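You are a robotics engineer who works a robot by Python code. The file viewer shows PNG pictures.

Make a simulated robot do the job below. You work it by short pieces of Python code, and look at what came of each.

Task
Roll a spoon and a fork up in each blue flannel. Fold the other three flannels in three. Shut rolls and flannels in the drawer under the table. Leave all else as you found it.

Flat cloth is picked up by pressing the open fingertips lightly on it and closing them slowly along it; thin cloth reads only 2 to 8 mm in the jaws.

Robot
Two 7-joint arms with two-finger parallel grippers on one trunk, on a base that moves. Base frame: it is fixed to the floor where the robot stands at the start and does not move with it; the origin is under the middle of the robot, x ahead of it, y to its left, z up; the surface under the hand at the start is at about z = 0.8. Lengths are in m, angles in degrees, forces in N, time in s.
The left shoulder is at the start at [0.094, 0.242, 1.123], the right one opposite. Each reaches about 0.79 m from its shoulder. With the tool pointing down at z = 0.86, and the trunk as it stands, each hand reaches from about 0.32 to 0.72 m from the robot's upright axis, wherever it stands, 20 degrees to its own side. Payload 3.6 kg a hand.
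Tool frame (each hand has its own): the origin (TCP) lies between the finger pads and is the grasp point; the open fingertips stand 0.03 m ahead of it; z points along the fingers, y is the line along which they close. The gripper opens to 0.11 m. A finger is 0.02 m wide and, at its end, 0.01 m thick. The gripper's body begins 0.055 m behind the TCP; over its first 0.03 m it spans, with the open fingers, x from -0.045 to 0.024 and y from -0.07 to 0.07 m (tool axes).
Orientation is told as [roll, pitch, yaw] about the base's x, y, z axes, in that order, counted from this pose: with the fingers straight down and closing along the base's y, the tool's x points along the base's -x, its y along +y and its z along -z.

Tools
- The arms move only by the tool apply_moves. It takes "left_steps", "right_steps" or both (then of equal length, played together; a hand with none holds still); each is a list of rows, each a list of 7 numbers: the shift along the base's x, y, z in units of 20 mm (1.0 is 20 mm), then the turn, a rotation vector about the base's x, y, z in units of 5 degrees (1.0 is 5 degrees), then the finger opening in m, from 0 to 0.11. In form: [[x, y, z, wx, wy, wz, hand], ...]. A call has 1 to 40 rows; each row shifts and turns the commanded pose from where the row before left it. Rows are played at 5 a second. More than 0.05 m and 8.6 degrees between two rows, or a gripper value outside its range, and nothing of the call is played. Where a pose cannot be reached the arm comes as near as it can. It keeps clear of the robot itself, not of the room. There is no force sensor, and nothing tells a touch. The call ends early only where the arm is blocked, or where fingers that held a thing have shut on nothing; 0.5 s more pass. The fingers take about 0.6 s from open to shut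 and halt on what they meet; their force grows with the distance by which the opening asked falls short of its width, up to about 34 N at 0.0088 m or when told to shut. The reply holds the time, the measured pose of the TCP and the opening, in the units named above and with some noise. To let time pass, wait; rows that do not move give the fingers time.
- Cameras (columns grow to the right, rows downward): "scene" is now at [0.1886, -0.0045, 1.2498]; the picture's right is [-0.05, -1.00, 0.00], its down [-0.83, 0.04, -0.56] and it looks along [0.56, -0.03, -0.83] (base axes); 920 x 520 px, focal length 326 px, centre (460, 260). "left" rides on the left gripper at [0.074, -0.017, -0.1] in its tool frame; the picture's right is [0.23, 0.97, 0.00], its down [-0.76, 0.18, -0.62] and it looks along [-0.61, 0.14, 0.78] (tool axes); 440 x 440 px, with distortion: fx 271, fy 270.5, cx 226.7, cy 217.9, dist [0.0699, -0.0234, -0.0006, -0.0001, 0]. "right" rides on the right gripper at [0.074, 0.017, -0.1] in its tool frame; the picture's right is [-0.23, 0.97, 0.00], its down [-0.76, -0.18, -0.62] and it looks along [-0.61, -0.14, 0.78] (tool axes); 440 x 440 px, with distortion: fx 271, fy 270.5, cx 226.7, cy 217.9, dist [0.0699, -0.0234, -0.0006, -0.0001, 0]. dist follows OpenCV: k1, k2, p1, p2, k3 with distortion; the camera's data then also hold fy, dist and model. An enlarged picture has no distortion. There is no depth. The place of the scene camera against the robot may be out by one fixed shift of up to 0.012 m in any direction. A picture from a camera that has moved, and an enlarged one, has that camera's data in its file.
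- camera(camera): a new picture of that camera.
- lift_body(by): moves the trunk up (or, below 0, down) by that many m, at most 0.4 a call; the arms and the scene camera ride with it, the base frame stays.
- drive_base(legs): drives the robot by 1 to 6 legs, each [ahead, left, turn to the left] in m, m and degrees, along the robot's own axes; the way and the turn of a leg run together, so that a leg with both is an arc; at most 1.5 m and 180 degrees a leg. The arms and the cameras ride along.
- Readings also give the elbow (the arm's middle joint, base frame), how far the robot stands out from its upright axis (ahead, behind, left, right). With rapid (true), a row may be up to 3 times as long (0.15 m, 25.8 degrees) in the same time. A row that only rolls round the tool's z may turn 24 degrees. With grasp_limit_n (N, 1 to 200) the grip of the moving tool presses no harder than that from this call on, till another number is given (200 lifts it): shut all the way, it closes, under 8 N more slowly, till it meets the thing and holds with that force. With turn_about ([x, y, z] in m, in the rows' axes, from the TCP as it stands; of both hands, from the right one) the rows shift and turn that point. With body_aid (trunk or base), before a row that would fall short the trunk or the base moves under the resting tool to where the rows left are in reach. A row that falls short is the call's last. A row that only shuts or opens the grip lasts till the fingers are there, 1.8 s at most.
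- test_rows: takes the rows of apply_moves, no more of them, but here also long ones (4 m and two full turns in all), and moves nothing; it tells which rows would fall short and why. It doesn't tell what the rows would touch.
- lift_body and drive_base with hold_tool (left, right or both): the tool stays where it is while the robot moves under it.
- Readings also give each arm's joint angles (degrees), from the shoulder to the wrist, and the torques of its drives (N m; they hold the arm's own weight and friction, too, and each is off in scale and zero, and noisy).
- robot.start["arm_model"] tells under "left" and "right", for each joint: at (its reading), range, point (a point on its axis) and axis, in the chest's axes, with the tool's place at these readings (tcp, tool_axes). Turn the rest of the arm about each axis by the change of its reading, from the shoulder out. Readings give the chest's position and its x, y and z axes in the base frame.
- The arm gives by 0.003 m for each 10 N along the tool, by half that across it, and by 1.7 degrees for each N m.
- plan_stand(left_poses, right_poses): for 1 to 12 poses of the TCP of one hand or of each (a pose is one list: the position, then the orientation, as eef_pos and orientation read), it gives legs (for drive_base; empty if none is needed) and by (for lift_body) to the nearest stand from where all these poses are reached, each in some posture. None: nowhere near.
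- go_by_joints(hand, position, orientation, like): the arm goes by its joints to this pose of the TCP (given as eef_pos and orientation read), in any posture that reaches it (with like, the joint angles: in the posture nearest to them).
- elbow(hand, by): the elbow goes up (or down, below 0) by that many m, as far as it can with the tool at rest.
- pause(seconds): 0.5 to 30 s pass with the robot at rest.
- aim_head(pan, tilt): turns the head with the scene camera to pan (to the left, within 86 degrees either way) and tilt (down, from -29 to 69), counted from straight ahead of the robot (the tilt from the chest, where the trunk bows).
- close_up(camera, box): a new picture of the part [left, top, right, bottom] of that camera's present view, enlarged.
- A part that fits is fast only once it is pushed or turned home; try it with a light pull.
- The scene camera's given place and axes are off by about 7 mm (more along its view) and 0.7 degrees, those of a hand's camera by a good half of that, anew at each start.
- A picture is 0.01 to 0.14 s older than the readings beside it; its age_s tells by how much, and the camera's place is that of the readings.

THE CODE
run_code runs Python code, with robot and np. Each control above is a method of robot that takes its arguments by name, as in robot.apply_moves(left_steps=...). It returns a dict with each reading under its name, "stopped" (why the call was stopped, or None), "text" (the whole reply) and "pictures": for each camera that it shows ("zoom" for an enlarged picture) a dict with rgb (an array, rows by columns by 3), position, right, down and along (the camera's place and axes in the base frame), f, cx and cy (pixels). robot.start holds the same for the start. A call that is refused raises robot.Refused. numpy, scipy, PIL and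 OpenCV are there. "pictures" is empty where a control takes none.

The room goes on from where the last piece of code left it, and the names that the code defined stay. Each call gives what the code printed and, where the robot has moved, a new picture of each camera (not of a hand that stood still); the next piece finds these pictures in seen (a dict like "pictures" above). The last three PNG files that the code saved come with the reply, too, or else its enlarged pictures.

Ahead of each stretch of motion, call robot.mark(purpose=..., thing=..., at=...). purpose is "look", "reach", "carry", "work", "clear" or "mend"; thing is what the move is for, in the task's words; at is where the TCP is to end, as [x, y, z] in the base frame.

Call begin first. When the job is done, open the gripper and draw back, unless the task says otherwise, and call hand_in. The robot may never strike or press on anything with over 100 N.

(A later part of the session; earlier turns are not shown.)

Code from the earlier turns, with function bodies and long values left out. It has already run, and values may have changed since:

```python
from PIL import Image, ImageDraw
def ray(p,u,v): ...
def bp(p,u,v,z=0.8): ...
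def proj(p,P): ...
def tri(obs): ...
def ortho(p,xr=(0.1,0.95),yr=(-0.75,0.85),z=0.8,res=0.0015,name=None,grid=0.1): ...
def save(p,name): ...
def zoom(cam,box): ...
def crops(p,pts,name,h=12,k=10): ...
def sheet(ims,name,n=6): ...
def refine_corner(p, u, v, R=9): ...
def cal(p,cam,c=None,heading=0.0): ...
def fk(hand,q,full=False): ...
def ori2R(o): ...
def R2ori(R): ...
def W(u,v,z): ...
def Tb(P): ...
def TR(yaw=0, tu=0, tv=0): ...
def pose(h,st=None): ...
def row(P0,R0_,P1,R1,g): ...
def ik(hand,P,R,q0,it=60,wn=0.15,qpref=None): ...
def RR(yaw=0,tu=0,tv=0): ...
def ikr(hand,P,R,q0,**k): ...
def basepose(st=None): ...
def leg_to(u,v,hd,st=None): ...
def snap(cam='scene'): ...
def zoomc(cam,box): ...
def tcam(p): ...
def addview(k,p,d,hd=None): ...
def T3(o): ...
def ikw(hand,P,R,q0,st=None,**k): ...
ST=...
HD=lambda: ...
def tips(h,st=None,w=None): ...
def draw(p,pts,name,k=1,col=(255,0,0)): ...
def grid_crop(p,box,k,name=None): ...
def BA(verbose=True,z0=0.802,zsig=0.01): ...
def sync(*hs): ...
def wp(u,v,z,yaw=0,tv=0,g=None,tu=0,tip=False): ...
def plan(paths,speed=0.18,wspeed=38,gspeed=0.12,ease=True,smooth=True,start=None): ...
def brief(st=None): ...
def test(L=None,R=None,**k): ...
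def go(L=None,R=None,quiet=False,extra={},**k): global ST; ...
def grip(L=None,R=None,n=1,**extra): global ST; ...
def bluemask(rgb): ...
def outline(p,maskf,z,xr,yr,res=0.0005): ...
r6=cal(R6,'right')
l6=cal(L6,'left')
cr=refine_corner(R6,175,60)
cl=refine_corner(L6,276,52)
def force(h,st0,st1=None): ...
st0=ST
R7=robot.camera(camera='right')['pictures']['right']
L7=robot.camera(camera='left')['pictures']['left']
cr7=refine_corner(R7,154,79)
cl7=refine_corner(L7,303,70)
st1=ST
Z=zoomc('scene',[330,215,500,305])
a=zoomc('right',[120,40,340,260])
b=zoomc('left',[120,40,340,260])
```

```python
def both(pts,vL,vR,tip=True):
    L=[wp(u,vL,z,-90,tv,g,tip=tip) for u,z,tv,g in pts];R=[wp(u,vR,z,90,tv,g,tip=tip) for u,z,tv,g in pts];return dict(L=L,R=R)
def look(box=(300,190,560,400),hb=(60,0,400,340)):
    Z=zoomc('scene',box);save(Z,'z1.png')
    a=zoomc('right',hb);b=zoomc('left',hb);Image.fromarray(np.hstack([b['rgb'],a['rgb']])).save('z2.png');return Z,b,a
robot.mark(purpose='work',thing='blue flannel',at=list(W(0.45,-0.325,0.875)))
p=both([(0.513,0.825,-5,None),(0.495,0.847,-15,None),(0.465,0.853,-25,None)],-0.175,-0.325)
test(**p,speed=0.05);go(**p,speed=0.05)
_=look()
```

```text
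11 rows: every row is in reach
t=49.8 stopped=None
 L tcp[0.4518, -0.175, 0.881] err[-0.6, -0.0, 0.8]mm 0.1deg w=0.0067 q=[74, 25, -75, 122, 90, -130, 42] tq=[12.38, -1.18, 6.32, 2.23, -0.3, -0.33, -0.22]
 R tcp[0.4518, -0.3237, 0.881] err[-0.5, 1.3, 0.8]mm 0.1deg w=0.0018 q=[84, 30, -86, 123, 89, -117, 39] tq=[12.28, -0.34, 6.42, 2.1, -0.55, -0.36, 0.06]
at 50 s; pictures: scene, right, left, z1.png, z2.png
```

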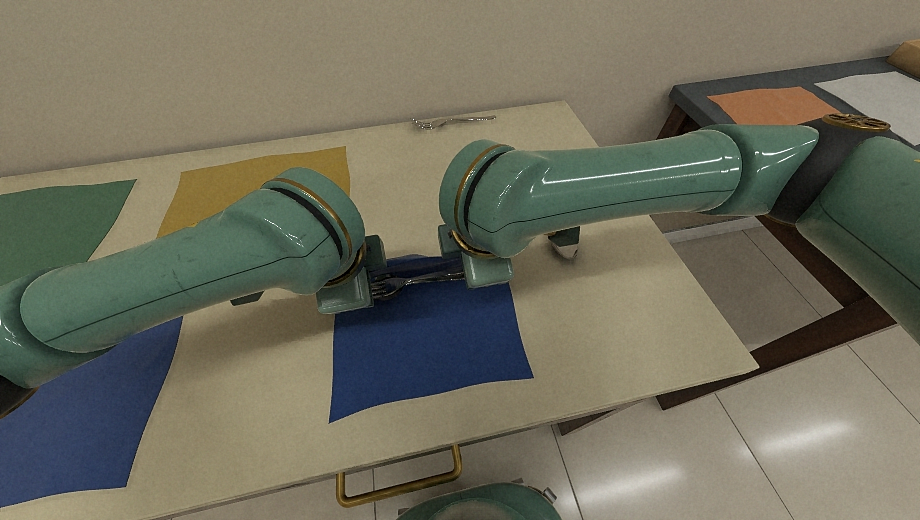

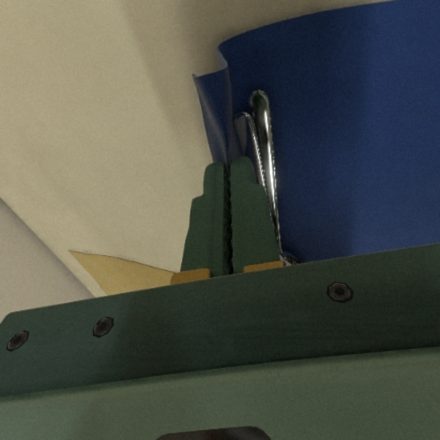

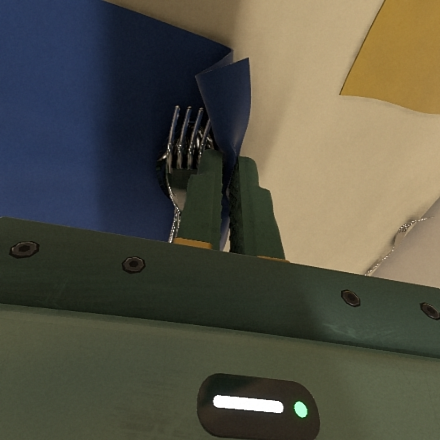

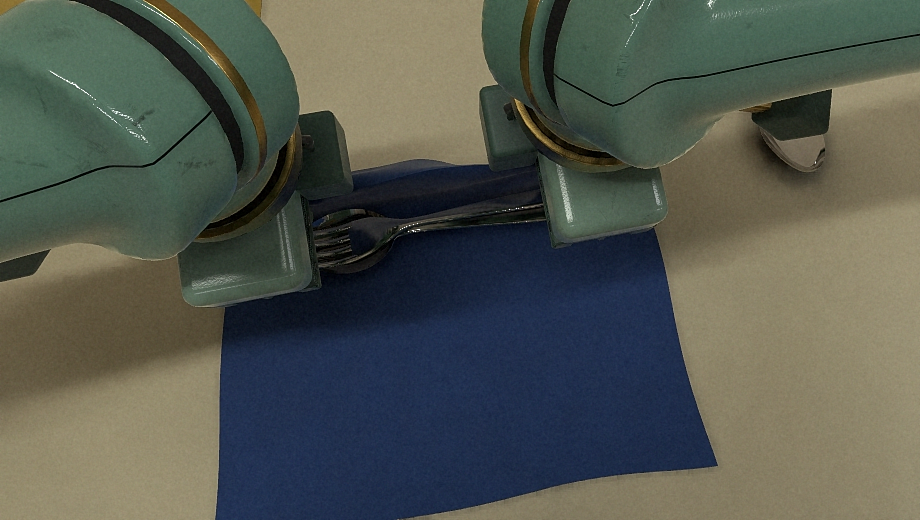

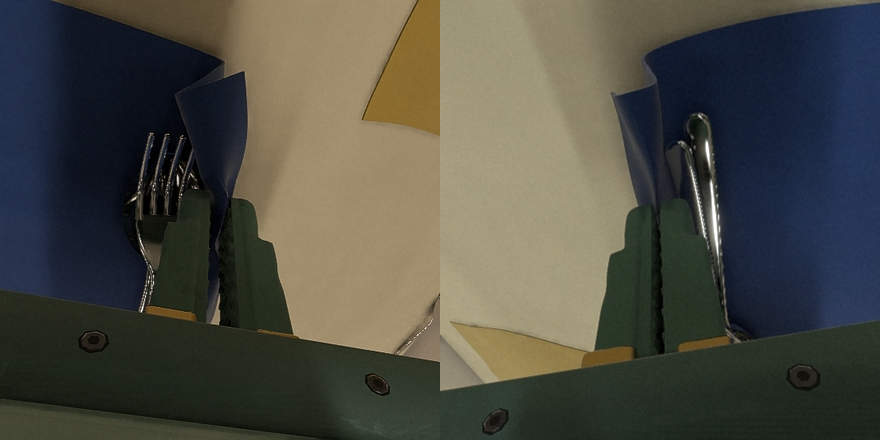

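```python
Z,b,a=_
print(Tb(bp(Z,355,243,0.818)),Tb(bp(Z,540,217,0.809)))
print('R handles',Tb(bp(a,260,118,0.81)),Tb(bp(a,240,145,0.818)),'L bowl front',Tb(bp(b,124,205,0.815)))
p=both([(0.44,0.848,-33,None),(0.42,0.832,-42,None)],-0.175,-0.325)
test(**p,speed=0.05);go(**p,speed=0.05)
_=look()
```

```text
[ 0.456 -0.202  0.818] [ 0.455 -0.314  0.809]
R handles [ 0.458 -0.35   0.81 ] [ 0.466 -0.343  0.818] L bowl front [ 0.437 -0.194  0.815]
7 rows: every row is in reach
t=51.7 stopped=None
 L tcp[0.3993, -0.1756, 0.8556] err[-0.6, -0.6, 1.3]mm 0.0deg w=0.0064 q=[67, 25, -89, 134, 69, -141, 58] tq=[9.76, -1.85, 5.15, 3.64, -0.5, -0.61, -0.11]
 R tcp[0.3994, -0.3238, 0.8551] err[-0.5, 1.2, 0.8]mm 0.4deg w=0.0018 q=[77, 28, -98, 136, 69, -132, 61] tq=[10.08, -0.72, 5.48, 2.77, -0.57, -0.4, -0.04]
at 52 s; pictures: scene, right, left, z1.png, z2.png
```

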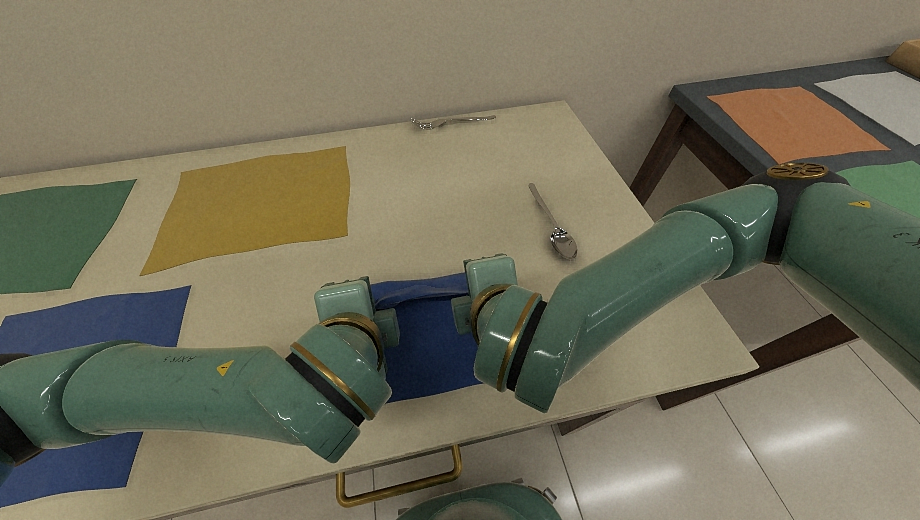

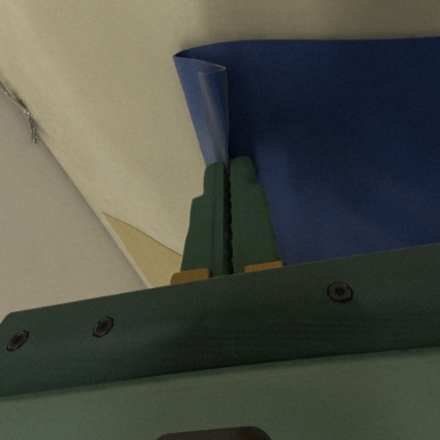

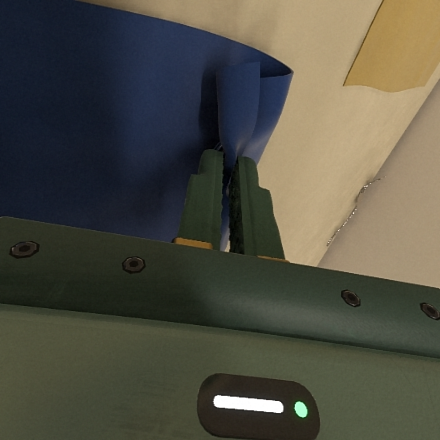

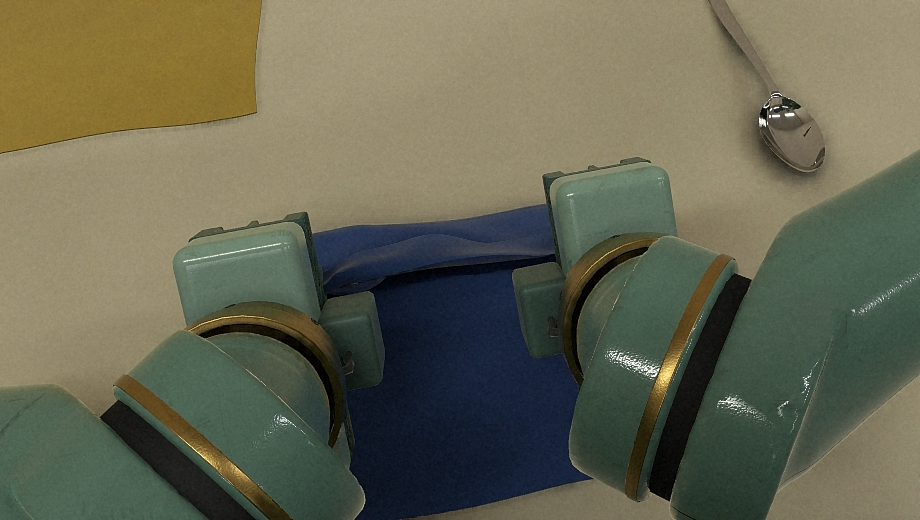

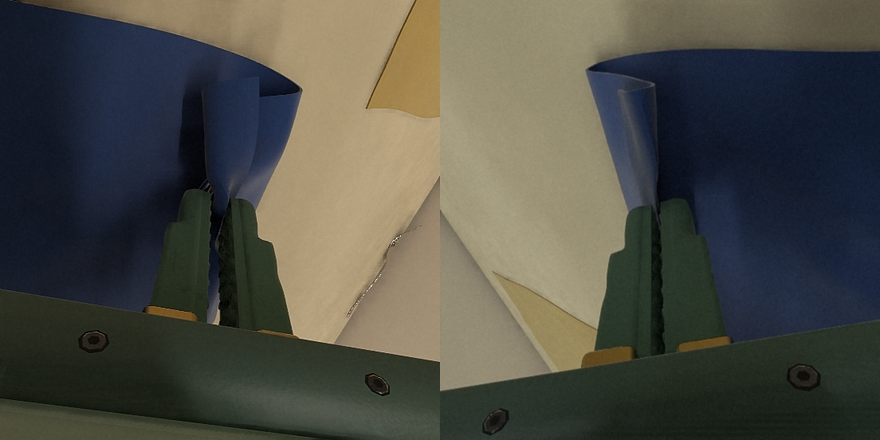

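```python
Z,b,a=_
print('fold',[Tb(bp(Z,*uv,0.815)) for uv in[(320,231),(430,222),(545,205)]])
print('flap front',[Tb(bp(Z,*uv,0.825)) for uv in[(340,290),(430,268),(545,255)]])
print('tail',[Tb(bp(Z,*uv,0.803)) for uv in[(420,517),(585,481)]])
print('L fold end',Tb(bp(b,301,90,0.813)),'R fold end',Tb(bp(a,147,69,0.813)))
zl=zoomc('left',[170,100,290,220]);zr=zoomc('right',[160,30,300,170]);Image.fromarray((255*(np.hstack([zl['rgb'],zr['rgb']])/255.)**0.6).astype(np.uint8)).save('z2.png')
zs=zoomc('scene',[365,260,475,322]);Image.fromarray((255*(zs['rgb']/255.)**0.6).astype(np.uint8)).save('z1.png')
```

```text
fold [array([ 0.471, -0.181,  0.815]), array([ 0.463, -0.247,  0.815]), array([ 0.459, -0.318,  0.815])]
flap front [array([ 0.423, -0.192,  0.825]), array([ 0.426, -0.243,  0.825]), array([ 0.42 , -0.309,  0.825])]
tail [array([ 0.299, -0.218,  0.803]), array([ 0.299, -0.304,  0.803])]
L fold end [ 0.478 -0.133  0.813] R fold end [ 0.461 -0.378  0.813]
at 52 s; pictures: z2.png, z1.png
```

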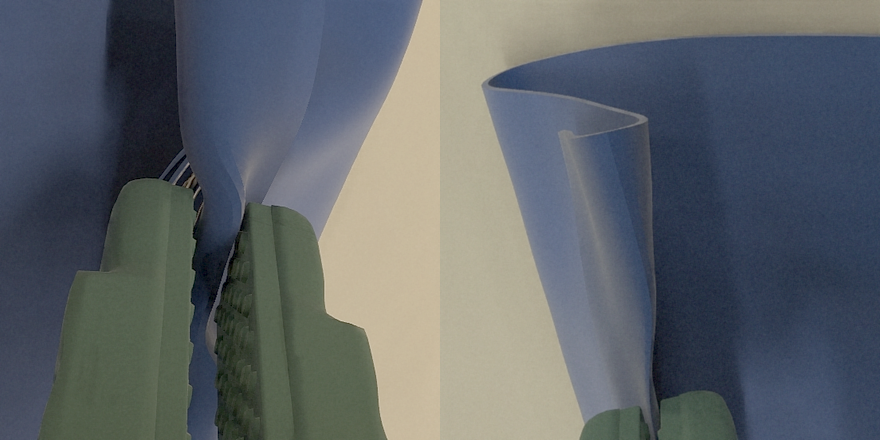

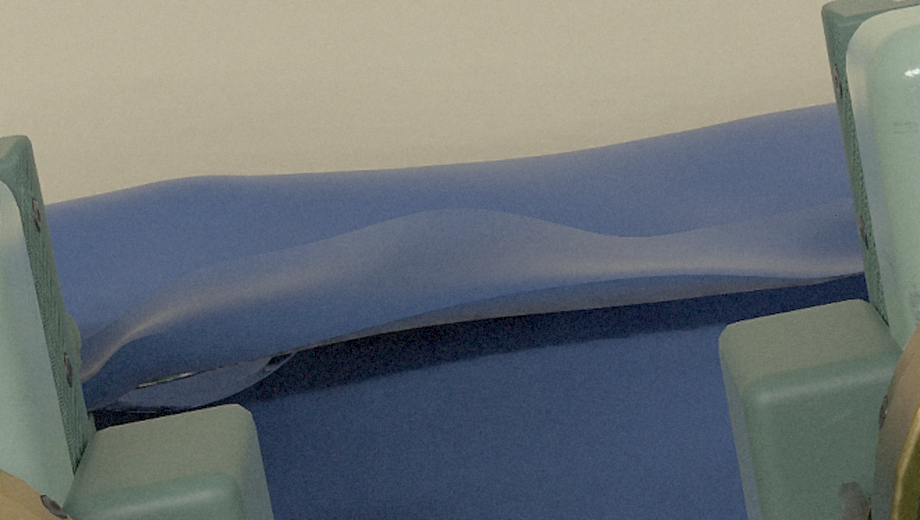

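```python
p=both([(0.404,0.821,-38,None)],-0.175,-0.325)
go(**p,speed=0.04,quiet=True)
robot.mark(purpose='clear',thing='blue flannel',at=list(W(0.43,-0.325,0.9)))
p=both([(0.397,0.819,-25,0.02),(0.375,0.816,-20,0.02),(0.385,0.855,-8,0.035),(0.44,0.875,15,0.06)],-0.175,-0.325)
test(**p,speed=[0.04,0.05,0.1,0.1]);go(**p,speed=[0.04,0.05,0.1,0.1])
def bright(rgb,g=0.6): return (255*(rgb/255.)**g).astype(np.uint8)
def look(box=(305,235,555,376),hb=(60,0,400,340)):
    Z=zoomc('scene',box);Image.fromarray(bright(Z['rgb'])).save('z1.png')
    a=zoomc('right',hb);b=zoomc('left',hb);Image.fromarray(bright(np.hstack([b['rgb'],a['rgb']]))).save('z2.png');return Z,b,a
_=look()
```

```text
11 rows: every row is in reach
t=56.0 stopped=None
 L tcp[0.4468, -0.1754, 0.9049] err[-0.9, -0.4, 0.9]mm 0.4deg w=0.0598 q=[84, 20, -72, 94, 140, -136, 34] tq=[15.3, -1.78, 6.58, 1.86, 0.22, -0.02, -0.2]
 R tcp[0.4476, -0.3248, 0.905] err[-0.2, 0.2, 1.0]mm 0.5deg w=0.0598 q=[91, 25, -82, 96, 138, -123, 25] tq=[14.03, 0.06, 6.92, 1.29, 0.12, 0.11, 0.06]
at 56 s; pictures: scene, right, left, z1.png, z2.png
```

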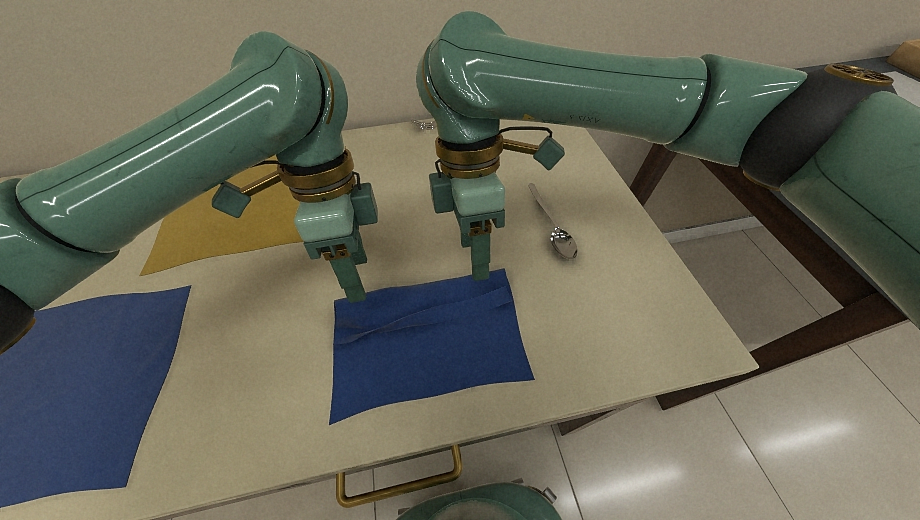

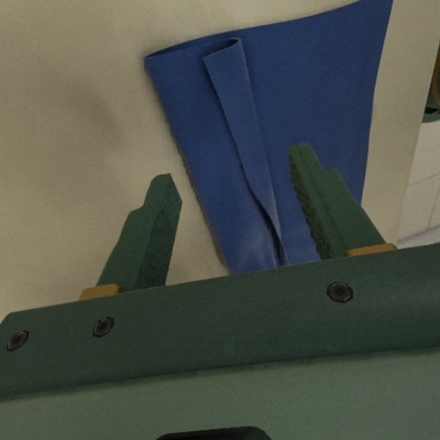

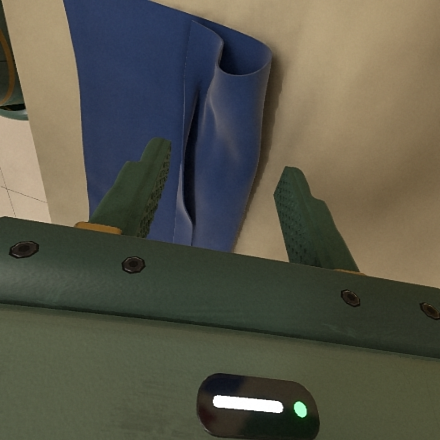

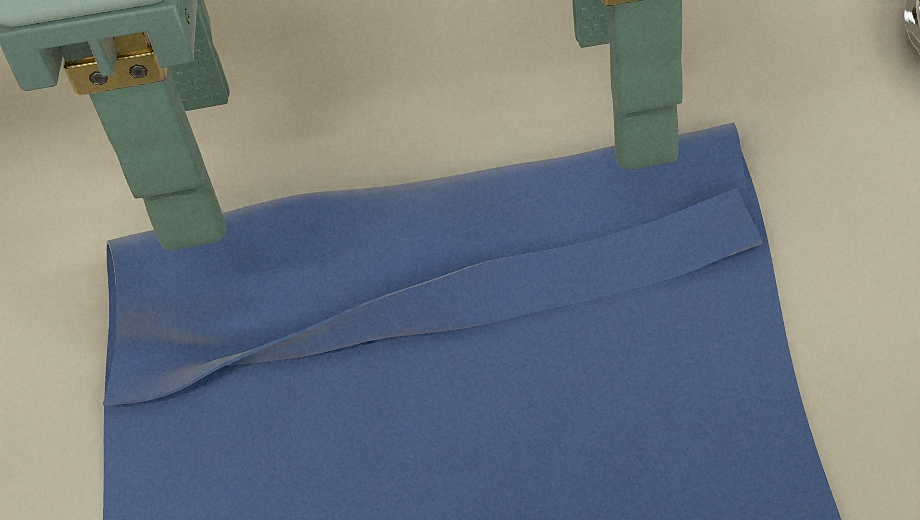

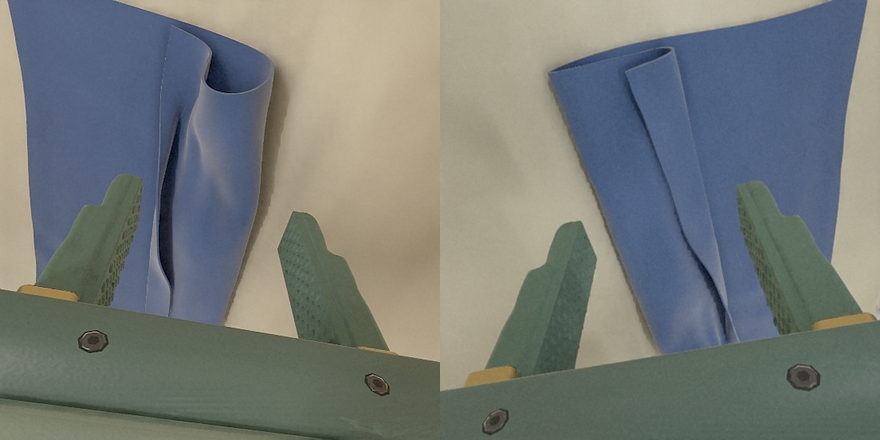

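```python
def maps(xr,yr,z=0.808,res=0.0006,box=None,name='m.png',cams=('scene','left','right'),grid=0.02):
    ims=[]
    for cam in cams:
        if cam=='scene':
            p=snap();uv=proj(tcam(p),np.array([[a,b,z] for a in xr for b in yr]));bx=[max(0,uv[:,0].min()),max(0,uv[:,1].min()),min(920,uv[:,0].max()),min(520,uv[:,1].max())];p=zoomc('scene',bx)
        else: p=snap(cam)
        p=dict(p);p['rgb']=bright(p['rgb']);ortho(tcam(p),xr=xr,yr=yr,z=z,res=res,name='tmp.png',grid=grid);ims.append(np.array(Image.open('tmp.png')))
    import os;os.remove('tmp.png')
    Image.fromarray(np.vstack(ims) if ims[0].shape[1]>ims[0].shape[0]*1.2 else np.hstack(ims)).save(name)
maps((0.34,0.50),(-0.41,-0.09),res=0.0004,z=0.81)
Z,b,a=_
print('L end top',T3([(b,238,93),(Z,115,280)]),'L corner',T3([(b,168,25),(Z,104,403)]))
```

```text
L end top (array([ 0.426, -0.136,  0.836]), [array([-2.1, -7.1]), array([ 6.3, -5.5])]) L corner (array([ 0.386, -0.124,  0.818]), [array([0.1, 0.4]), array([-0.5,  0.2])])
at 56 s; pictures: m.png
```

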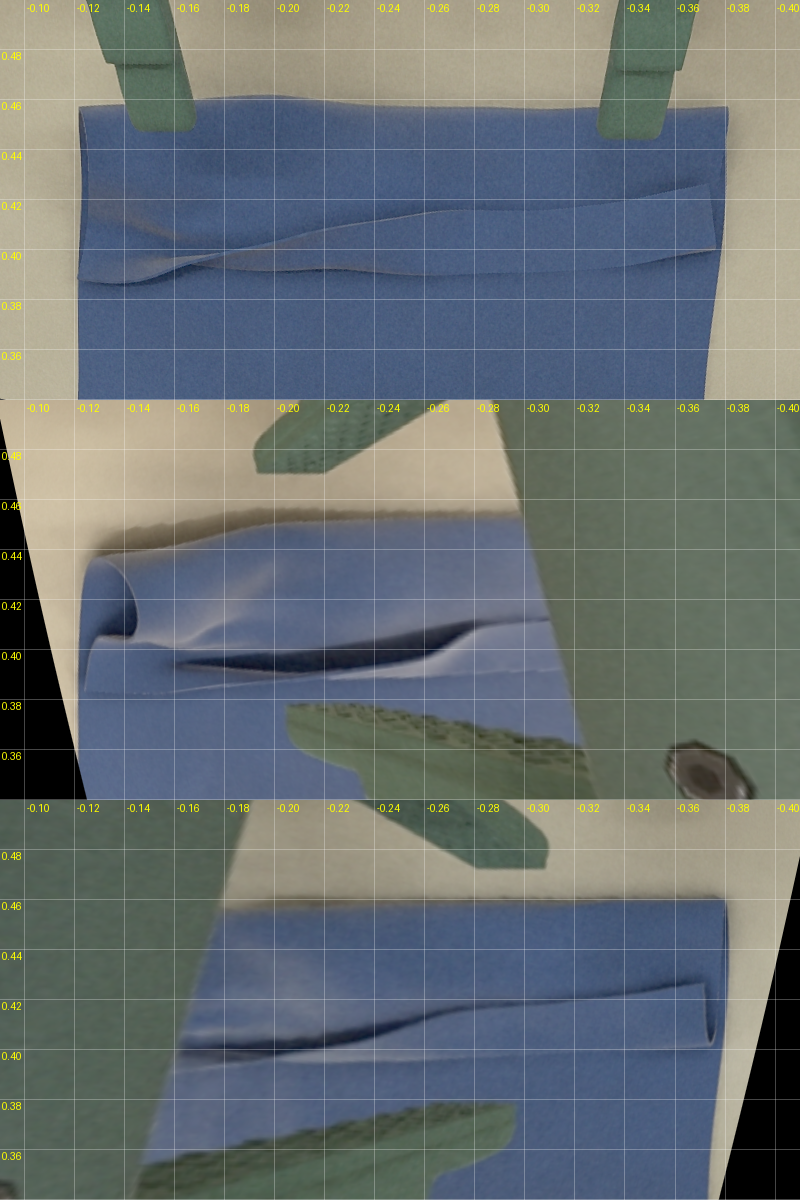

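```python
def lw(u,z,tv,g=None,v=-0.195): return wp(u,v,z,-90,tv,g,tip=True)
def rw(u,z,tv,g=None,v=-0.32): return wp(u,v,z,90,tv,g,tip=True)
robot.mark(purpose='reach',thing='blue flannel with spoon and fork',at=list(lw(0.431,0.8065,5)[0]))
pL=[lw(0.432,0.845,7,0.066),lw(0.431,0.8068,5)];pR=[rw(0.437,0.865,15,0.066),rw(0.435,0.855,15)]
test(L=pL,R=pR,speed=[0.1,0.07]);go(L=pL,R=pR,speed=[0.1,0.07])
robot.mark(purpose='work',thing='blue flannel with spoon and fork',at=list(lw(0.431,0.8065,5)[0]))
grip(L=0.0,grasp_limit_n=12)
_=look()
```

```text
6 rows: every row is in reach
t=57.6 stopped=None
 L tcp[0.4326, -0.1954, 0.8372] err[-1.0, -0.4, 0.5]mm 0.1deg w=0.066 q=[71, 18, -70, 101, 116, -132, 35] tq=[13.75, -1.38, 6.37, 3.2, 0.01, -0.02, -0.13]
 R tcp[0.4426, -0.3193, 0.8847] err[-0.1, 0.7, 0.7]mm 0.4deg w=0.0649 q=[89, 24, -82, 96, 134, -122, 25] tq=[13.6, -0.76, 6.76, 1.34, 0.26, 0.05, 0.1]
t=62.2 stopped=None
 L tcp[0.4327, -0.1964, 0.8393] err[-0.9, -1.4, 2.6]mm 0.4deg w=0.0138 q=[71, 18, -70, 101, 116, -132, 34] tq=[12.11, -0.68, 5.29, 2.34, -0.24, -0.1, -0.1]
 R tcp[0.4424, -0.3194, 0.8847] err[-0.4, 0.6, 0.7]mm 0.4deg w=0.0649 q=[89, 24, -82, 96, 134, -122, 25] tq=[14.3, -0.44, 6.81, 1.57, 0.23, 0.06, 0.01]
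at 63 s; pictures: scene, right, left, z1.png, z2.png
```

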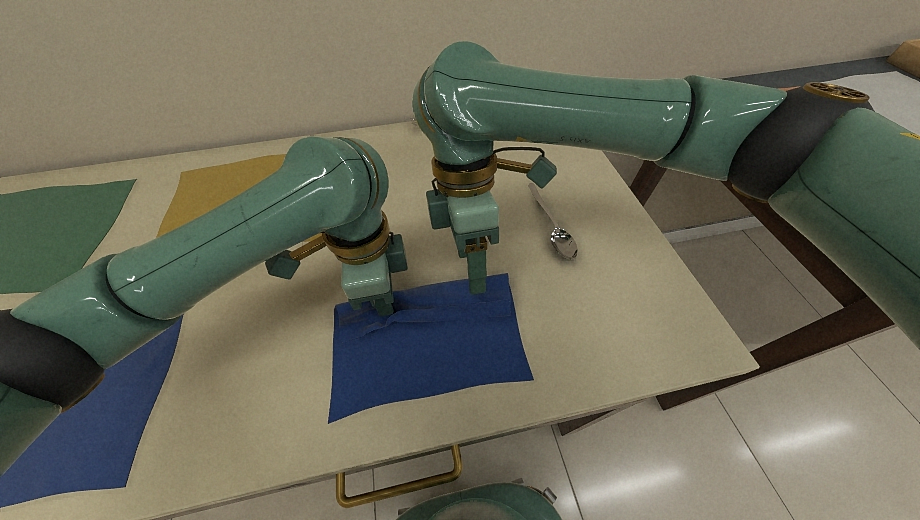

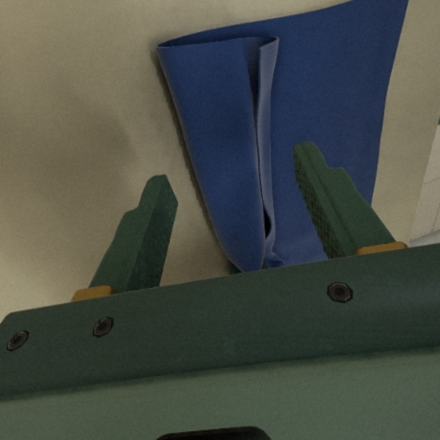

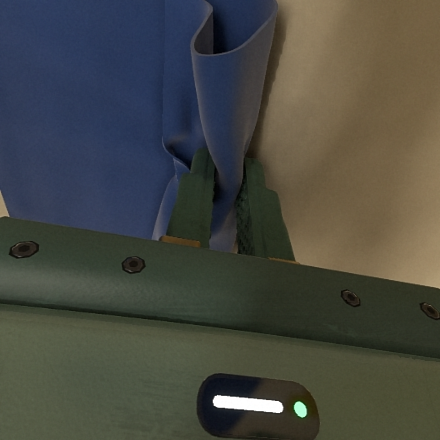

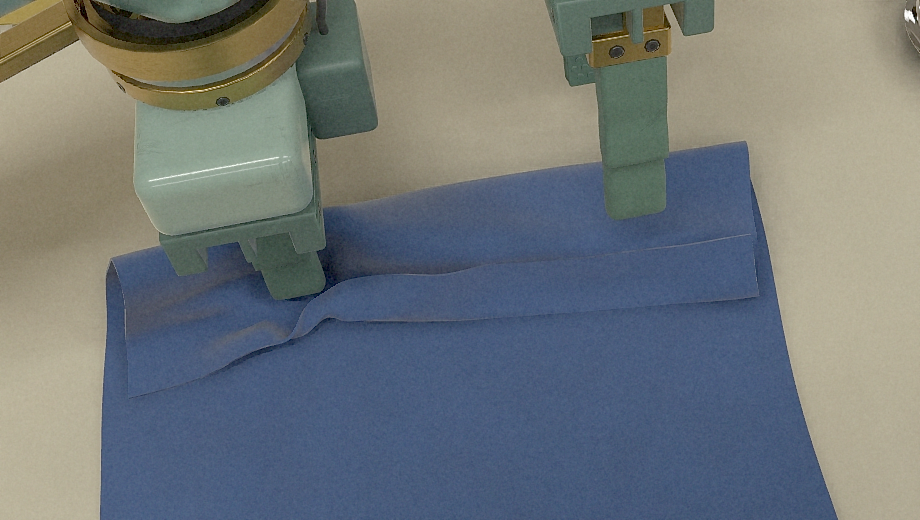

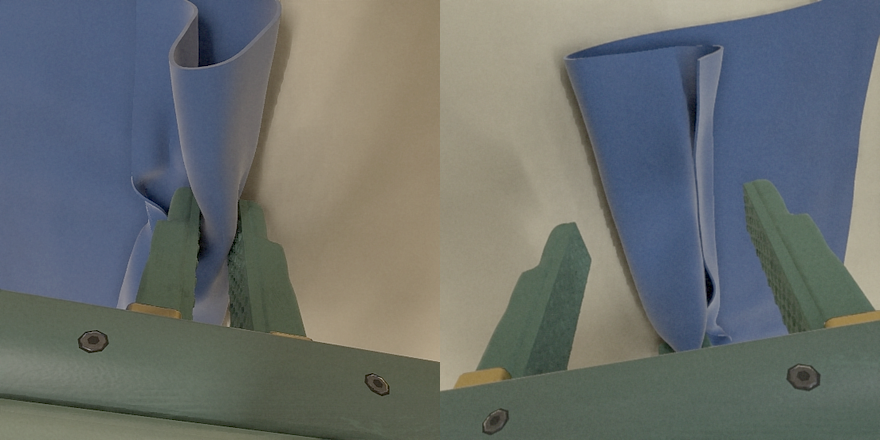

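```python
robot.mark(purpose='reach',thing='blue flannel with spoon and fork',at=list(rw(0.432,0.8045,3)[0]))
go(R=[rw(0.432,0.83,5,0.06),rw(0.432,0.8045,3)],speed=[0.08,0.06])
robot.mark(purpose='work',thing='blue flannel with spoon and fork',at=list(rw(0.432,0.8045,3)[0]))
grip(R=0.0,grasp_limit_n=12)
_=look()
```

```text
t=64.0 stopped=None
 L tcp[0.4328, -0.1964, 0.8391] err[-0.8, -1.4, 2.4]mm 0.5deg w=0.0138 q=[72, 18, -71, 101, 116, -132, 35] tq=[12.31, -1.13, 4.79, 2.26, -0.11, -0.21, -0.14]
 R tcp[0.4332, -0.3195, 0.8352] err[-0.4, 0.5, 0.7]mm 0.4deg w=0.0598 q=[79, 26, -81, 106, 112, -116, 27] tq=[12.8, -0.72, 6.63, 2.15, 0.01, 0.03, 0.01]
t=68.2 stopped=None
 L tcp[0.4334, -0.1958, 0.8391] err[-0.2, -0.8, 2.4]mm 0.4deg w=0.0062 q=[70, 18, -70, 101, 116, -133, 35] tq=[11.68, -1.23, 5.11, 3.0, 0.25, -0.03, -0.24]
 R tcp[0.4335, -0.3193, 0.8359] err[-0.1, 0.7, 1.4]mm 0.2deg w=0.0126 q=[80, 26, -81, 106, 112, -116, 26] tq=[12.17, -0.62, 6.53, 1.49, -0.22, -0.18, 0.02]
at 69 s; pictures: scene, right, left, z1.png, z2.png
```

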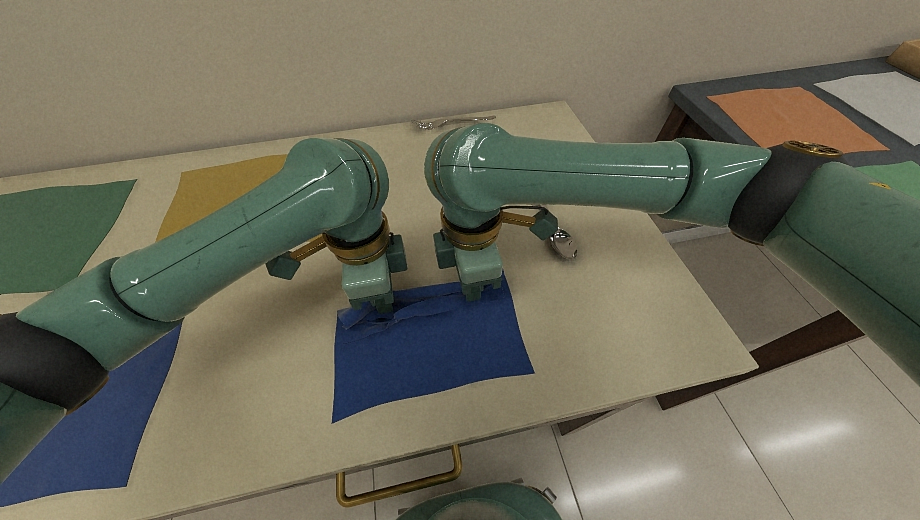

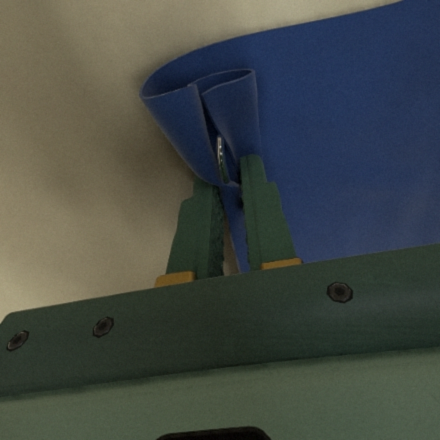

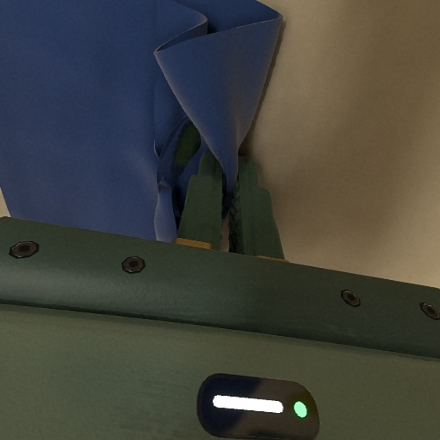

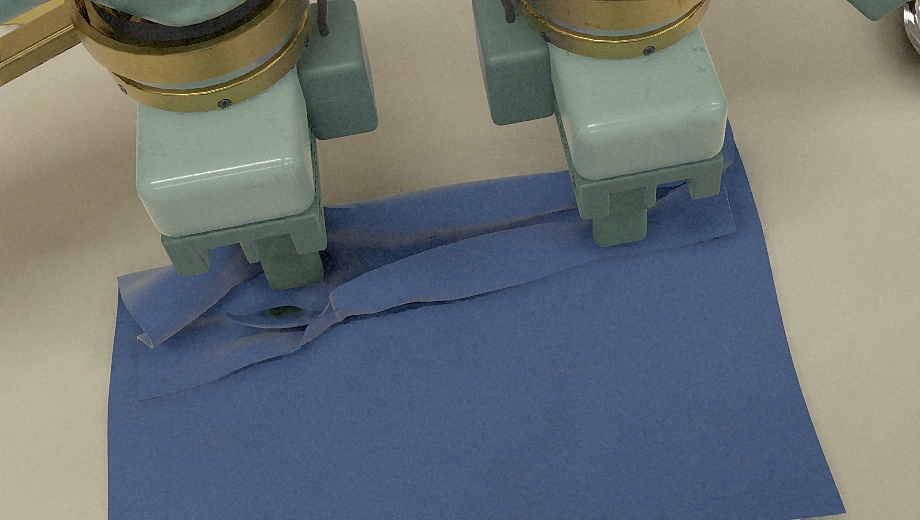

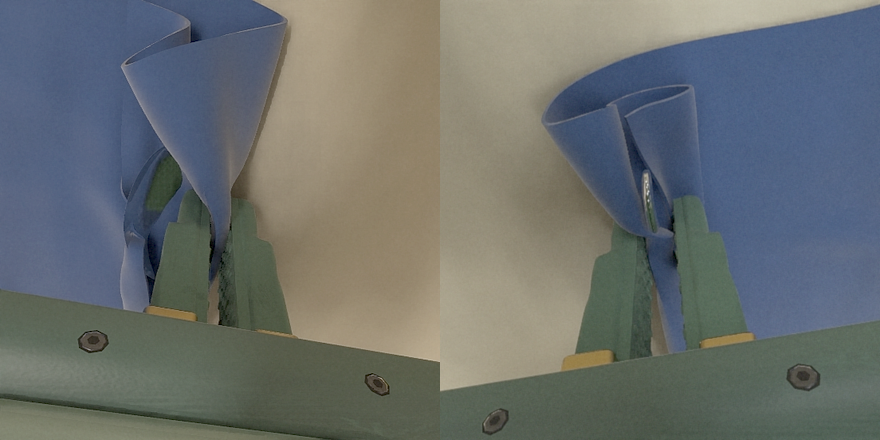

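```python
zl=zoomc('left',[140,90,280,230]);zr=zoomc('right',[170,105,280,215]);Image.fromarray(bright(np.hstack([zl['rgb'],zr['rgb']]),0.5)).save('z2.png')
zs=zoomc('scene',[335,295,445,345]);Image.fromarray(bright(zs['rgb'],0.5)).save('z1.png')
zs2=zoomc('scene',[410,270,525,330]);Image.fromarray(bright(zs2['rgb'],0.5)).save('z3.png')
```

```text
at 69 s; pictures: z2.png, z1.png, z3.png
```

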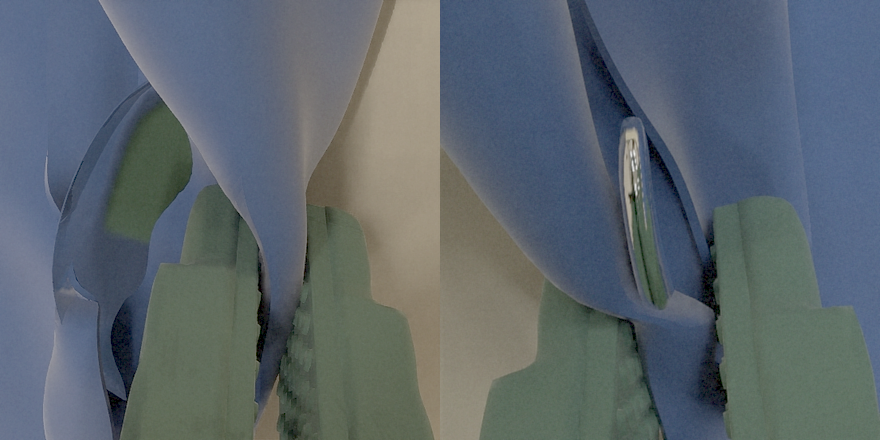

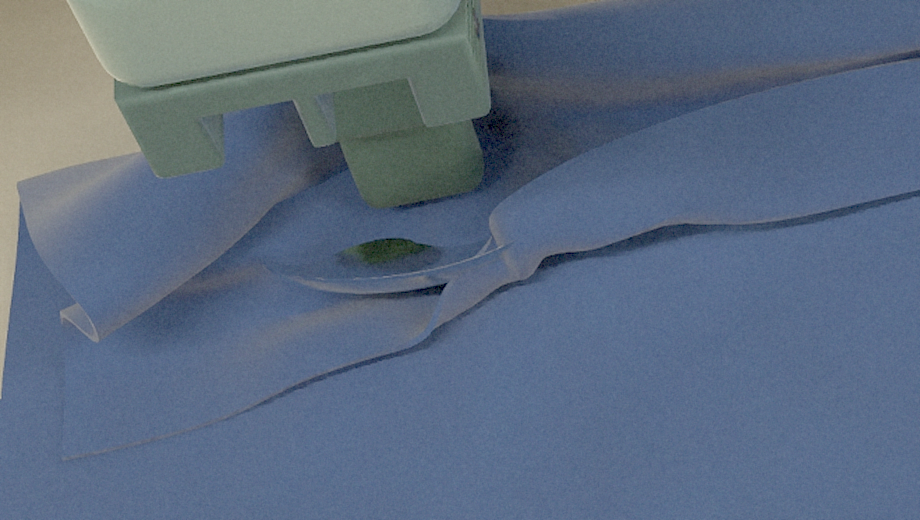

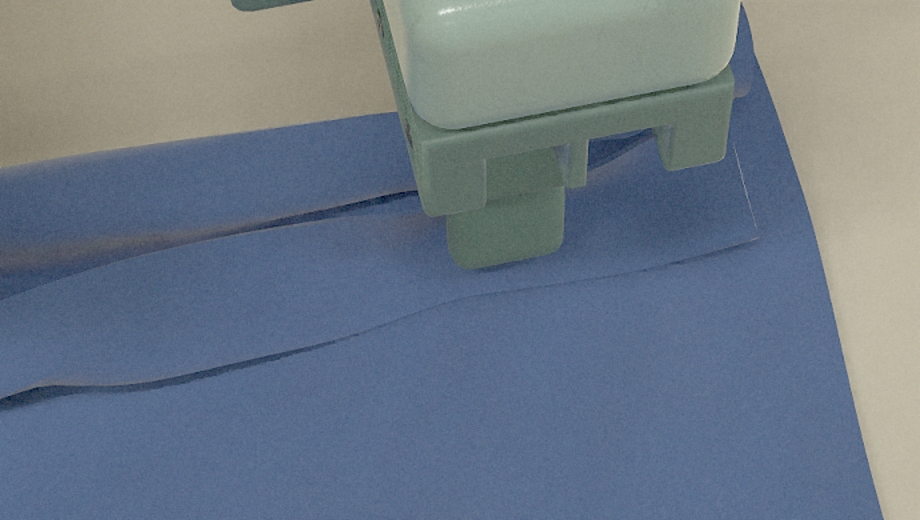

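```python
robot.mark(purpose='mend',thing='blue flannel with spoon and fork',at=list(rw(0.432,0.87,3)[0]))
pL=[lw(0.433,0.812,5,0.022),lw(0.433,0.835,5,0.03),lw(0.435,0.875,8,0.04,v=-0.17)]
pR=[rw(0.432,0.809,3,0.028),rw(0.432,0.835,3,0.034),rw(0.435,0.875,8,0.04,v=-0.33)]
go(L=pL,R=pR,speed=[0.03,0.05,0.1],gspeed=0.04)
_=look()
```

```text
t=71.6 stopped=None
 L tcp[0.4386, -0.1706, 0.9063] err[-0.6, -0.6, 1.6]mm 0.2deg w=0.0407 q=[82, 22, -70, 103, 133, -136, 39] tq=[14.85, -1.48, 6.67, 1.94, 0.14, -0.08, -0.13]
 R tcp[0.4397, -0.3293, 0.9058] err[0.5, 0.7, 1.1]mm 0.3deg w=0.0405 q=[90, 27, -81, 104, 130, -122, 29] tq=[13.92, -0.17, 6.4, 1.28, 0.14, 0.04, 0.04]
at 72 s; pictures: scene, right, left, z1.png, z2.png
```

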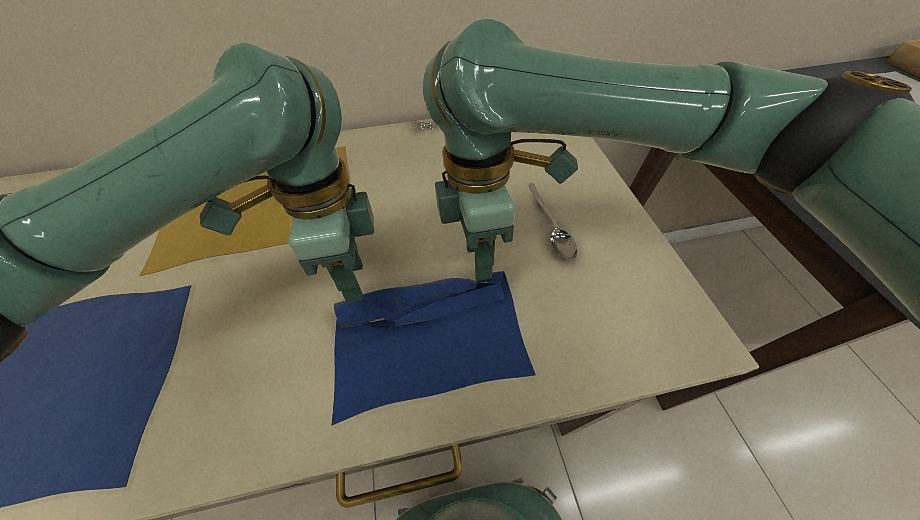

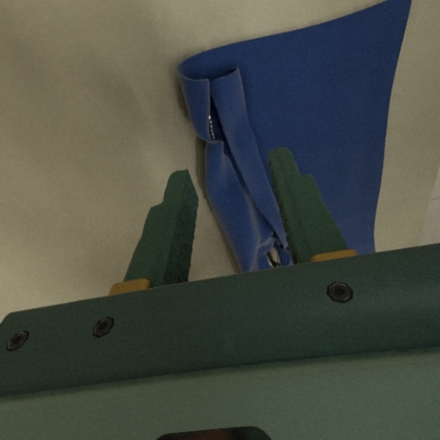

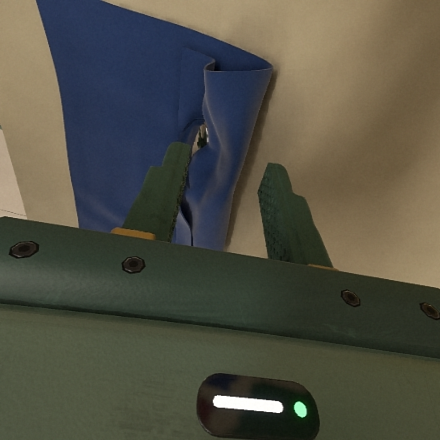

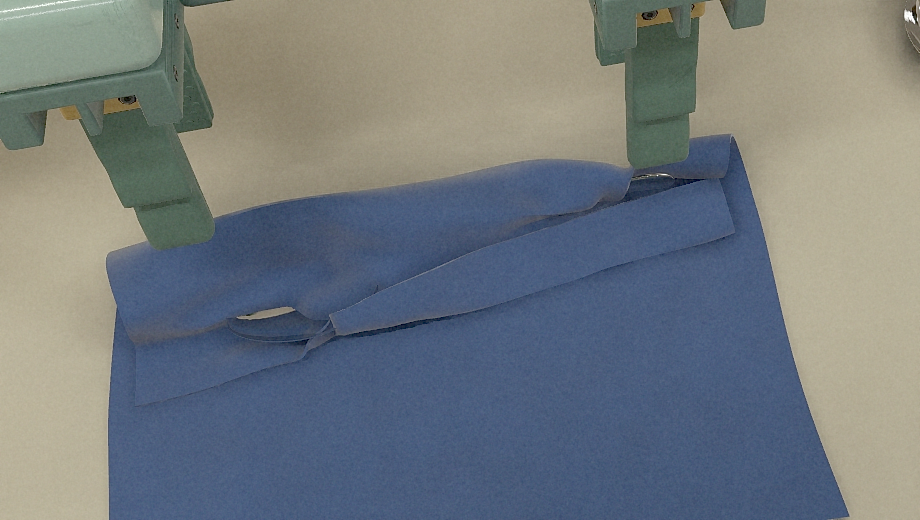

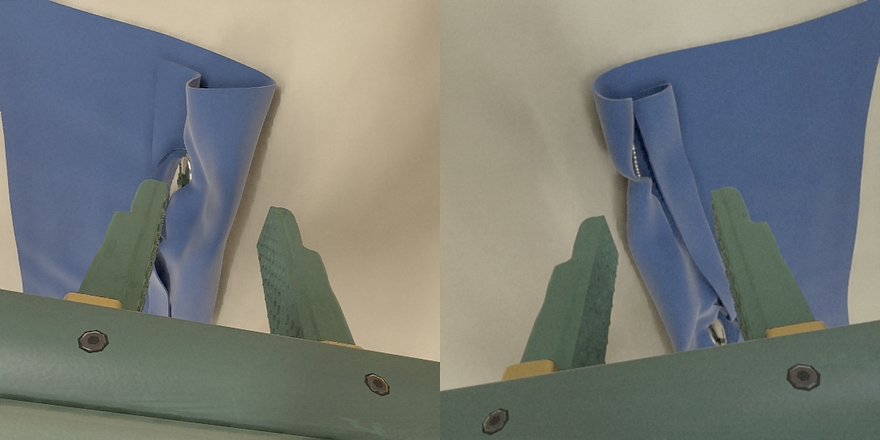

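```python
zl=zoomc('left',[150,85,260,195]);zr=zoomc('right',[170,90,260,180]);zr2=zoomc('right',[225,195,315,285]);Image.fromarray(bright(np.hstack([zl['rgb'],zr['rgb'],zr2['rgb']]),0.5)).save('z2.png')
zs=zoomc('scene',[335,290,445,345]);Image.fromarray(bright(zs['rgb'],0.5)).save('z1.png')
zs2=zoomc('scene',[410,265,525,325]);Image.fromarray(bright(zs2['rgb'],0.5)).save('z3.png')
```

```text
at 72 s; pictures: z2.png, z1.png, z3.png
```

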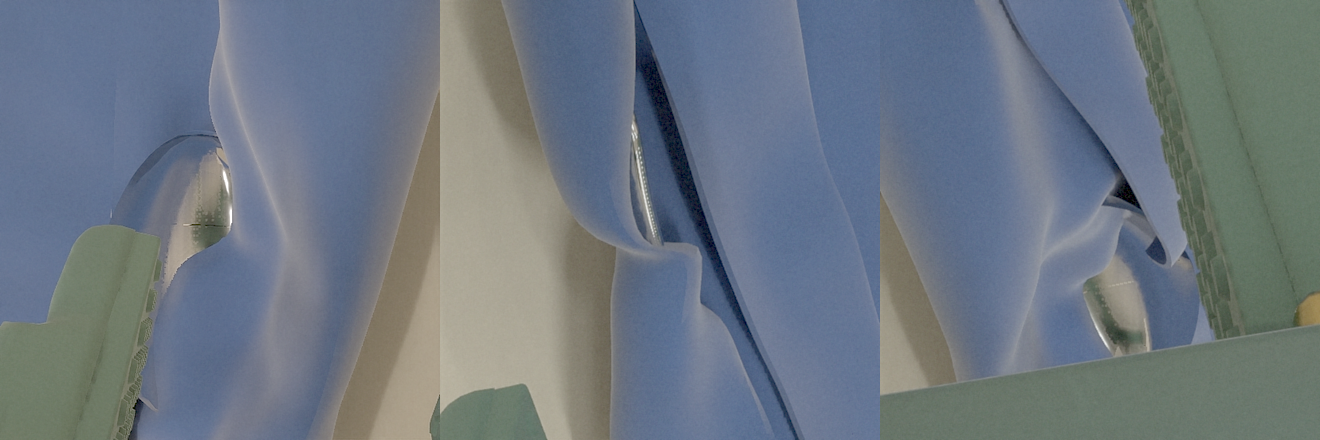

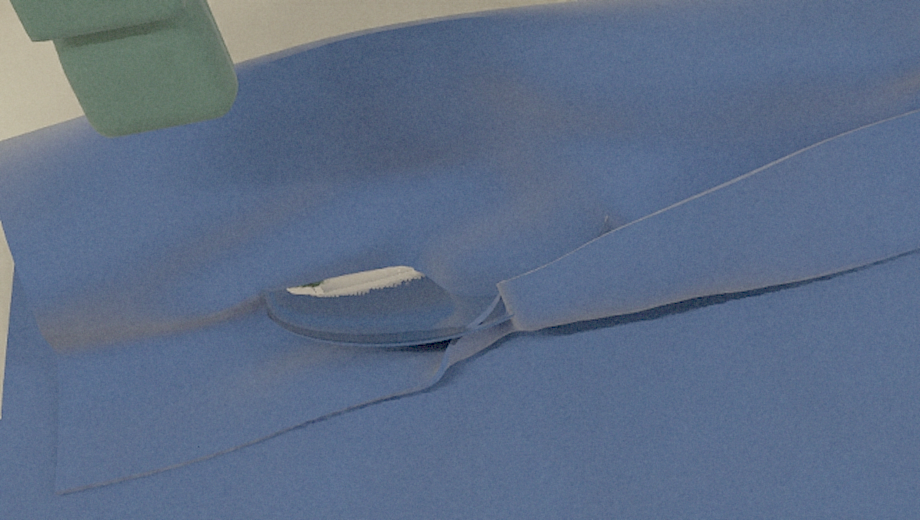

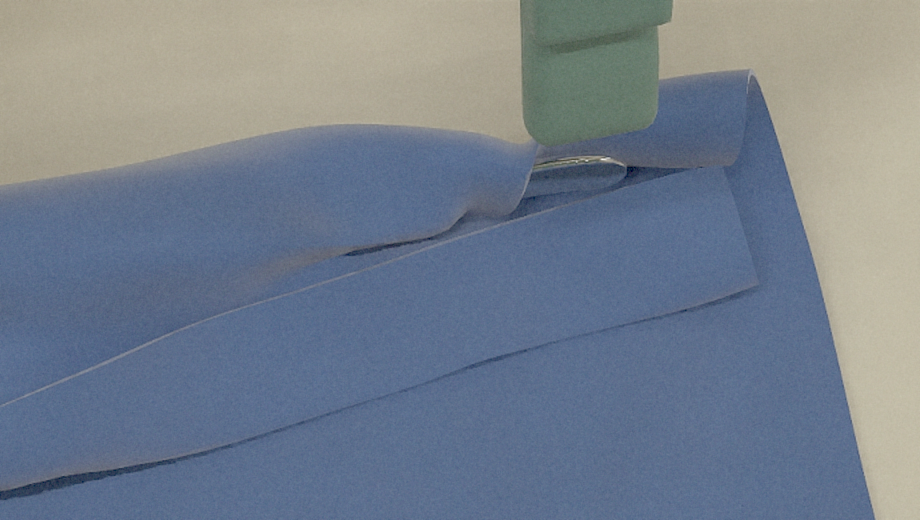

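```python
maps((0.35,0.50),(-0.41,-0.09),res=0.0004,z=0.812)
Z,b,a=_
print('L tube front top',T3([(b,188,88),(Z,133,343)]),'L tube rear',T3([(b,275,85),(Z,107,256)]))
print('R tube front',T3([(a,192,98),(Z,727,177)]),'R hem fold',T3([(a,230,85),(Z,734,232)]),'handle end',T3([(a,193,142),(Z,675,180)]))
```

```text
L tube front top (array([ 0.404, -0.138,  0.826]), [array([-1.3, -3.3]), array([ 3.1, -2.9])]) L tube rear (array([ 0.443, -0.127,  0.824]), [array([-0.7, -2.1]), array([ 1.7, -1.8])])
R tube front (array([ 0.43 , -0.368,  0.817]), [array([ 1.4, -4.2]), array([-4.3, -1.9])]) R hem fold (array([ 0.41 , -0.366,  0.807]), [array([ 1.1, -3.3]), array([-3.6, -1.4])]) handle end (array([ 0.435, -0.347,  0.815]), [array([ 1.5, -3.7]), array([-4.1, -2.4])])
at 72 s; pictures: m.png
```

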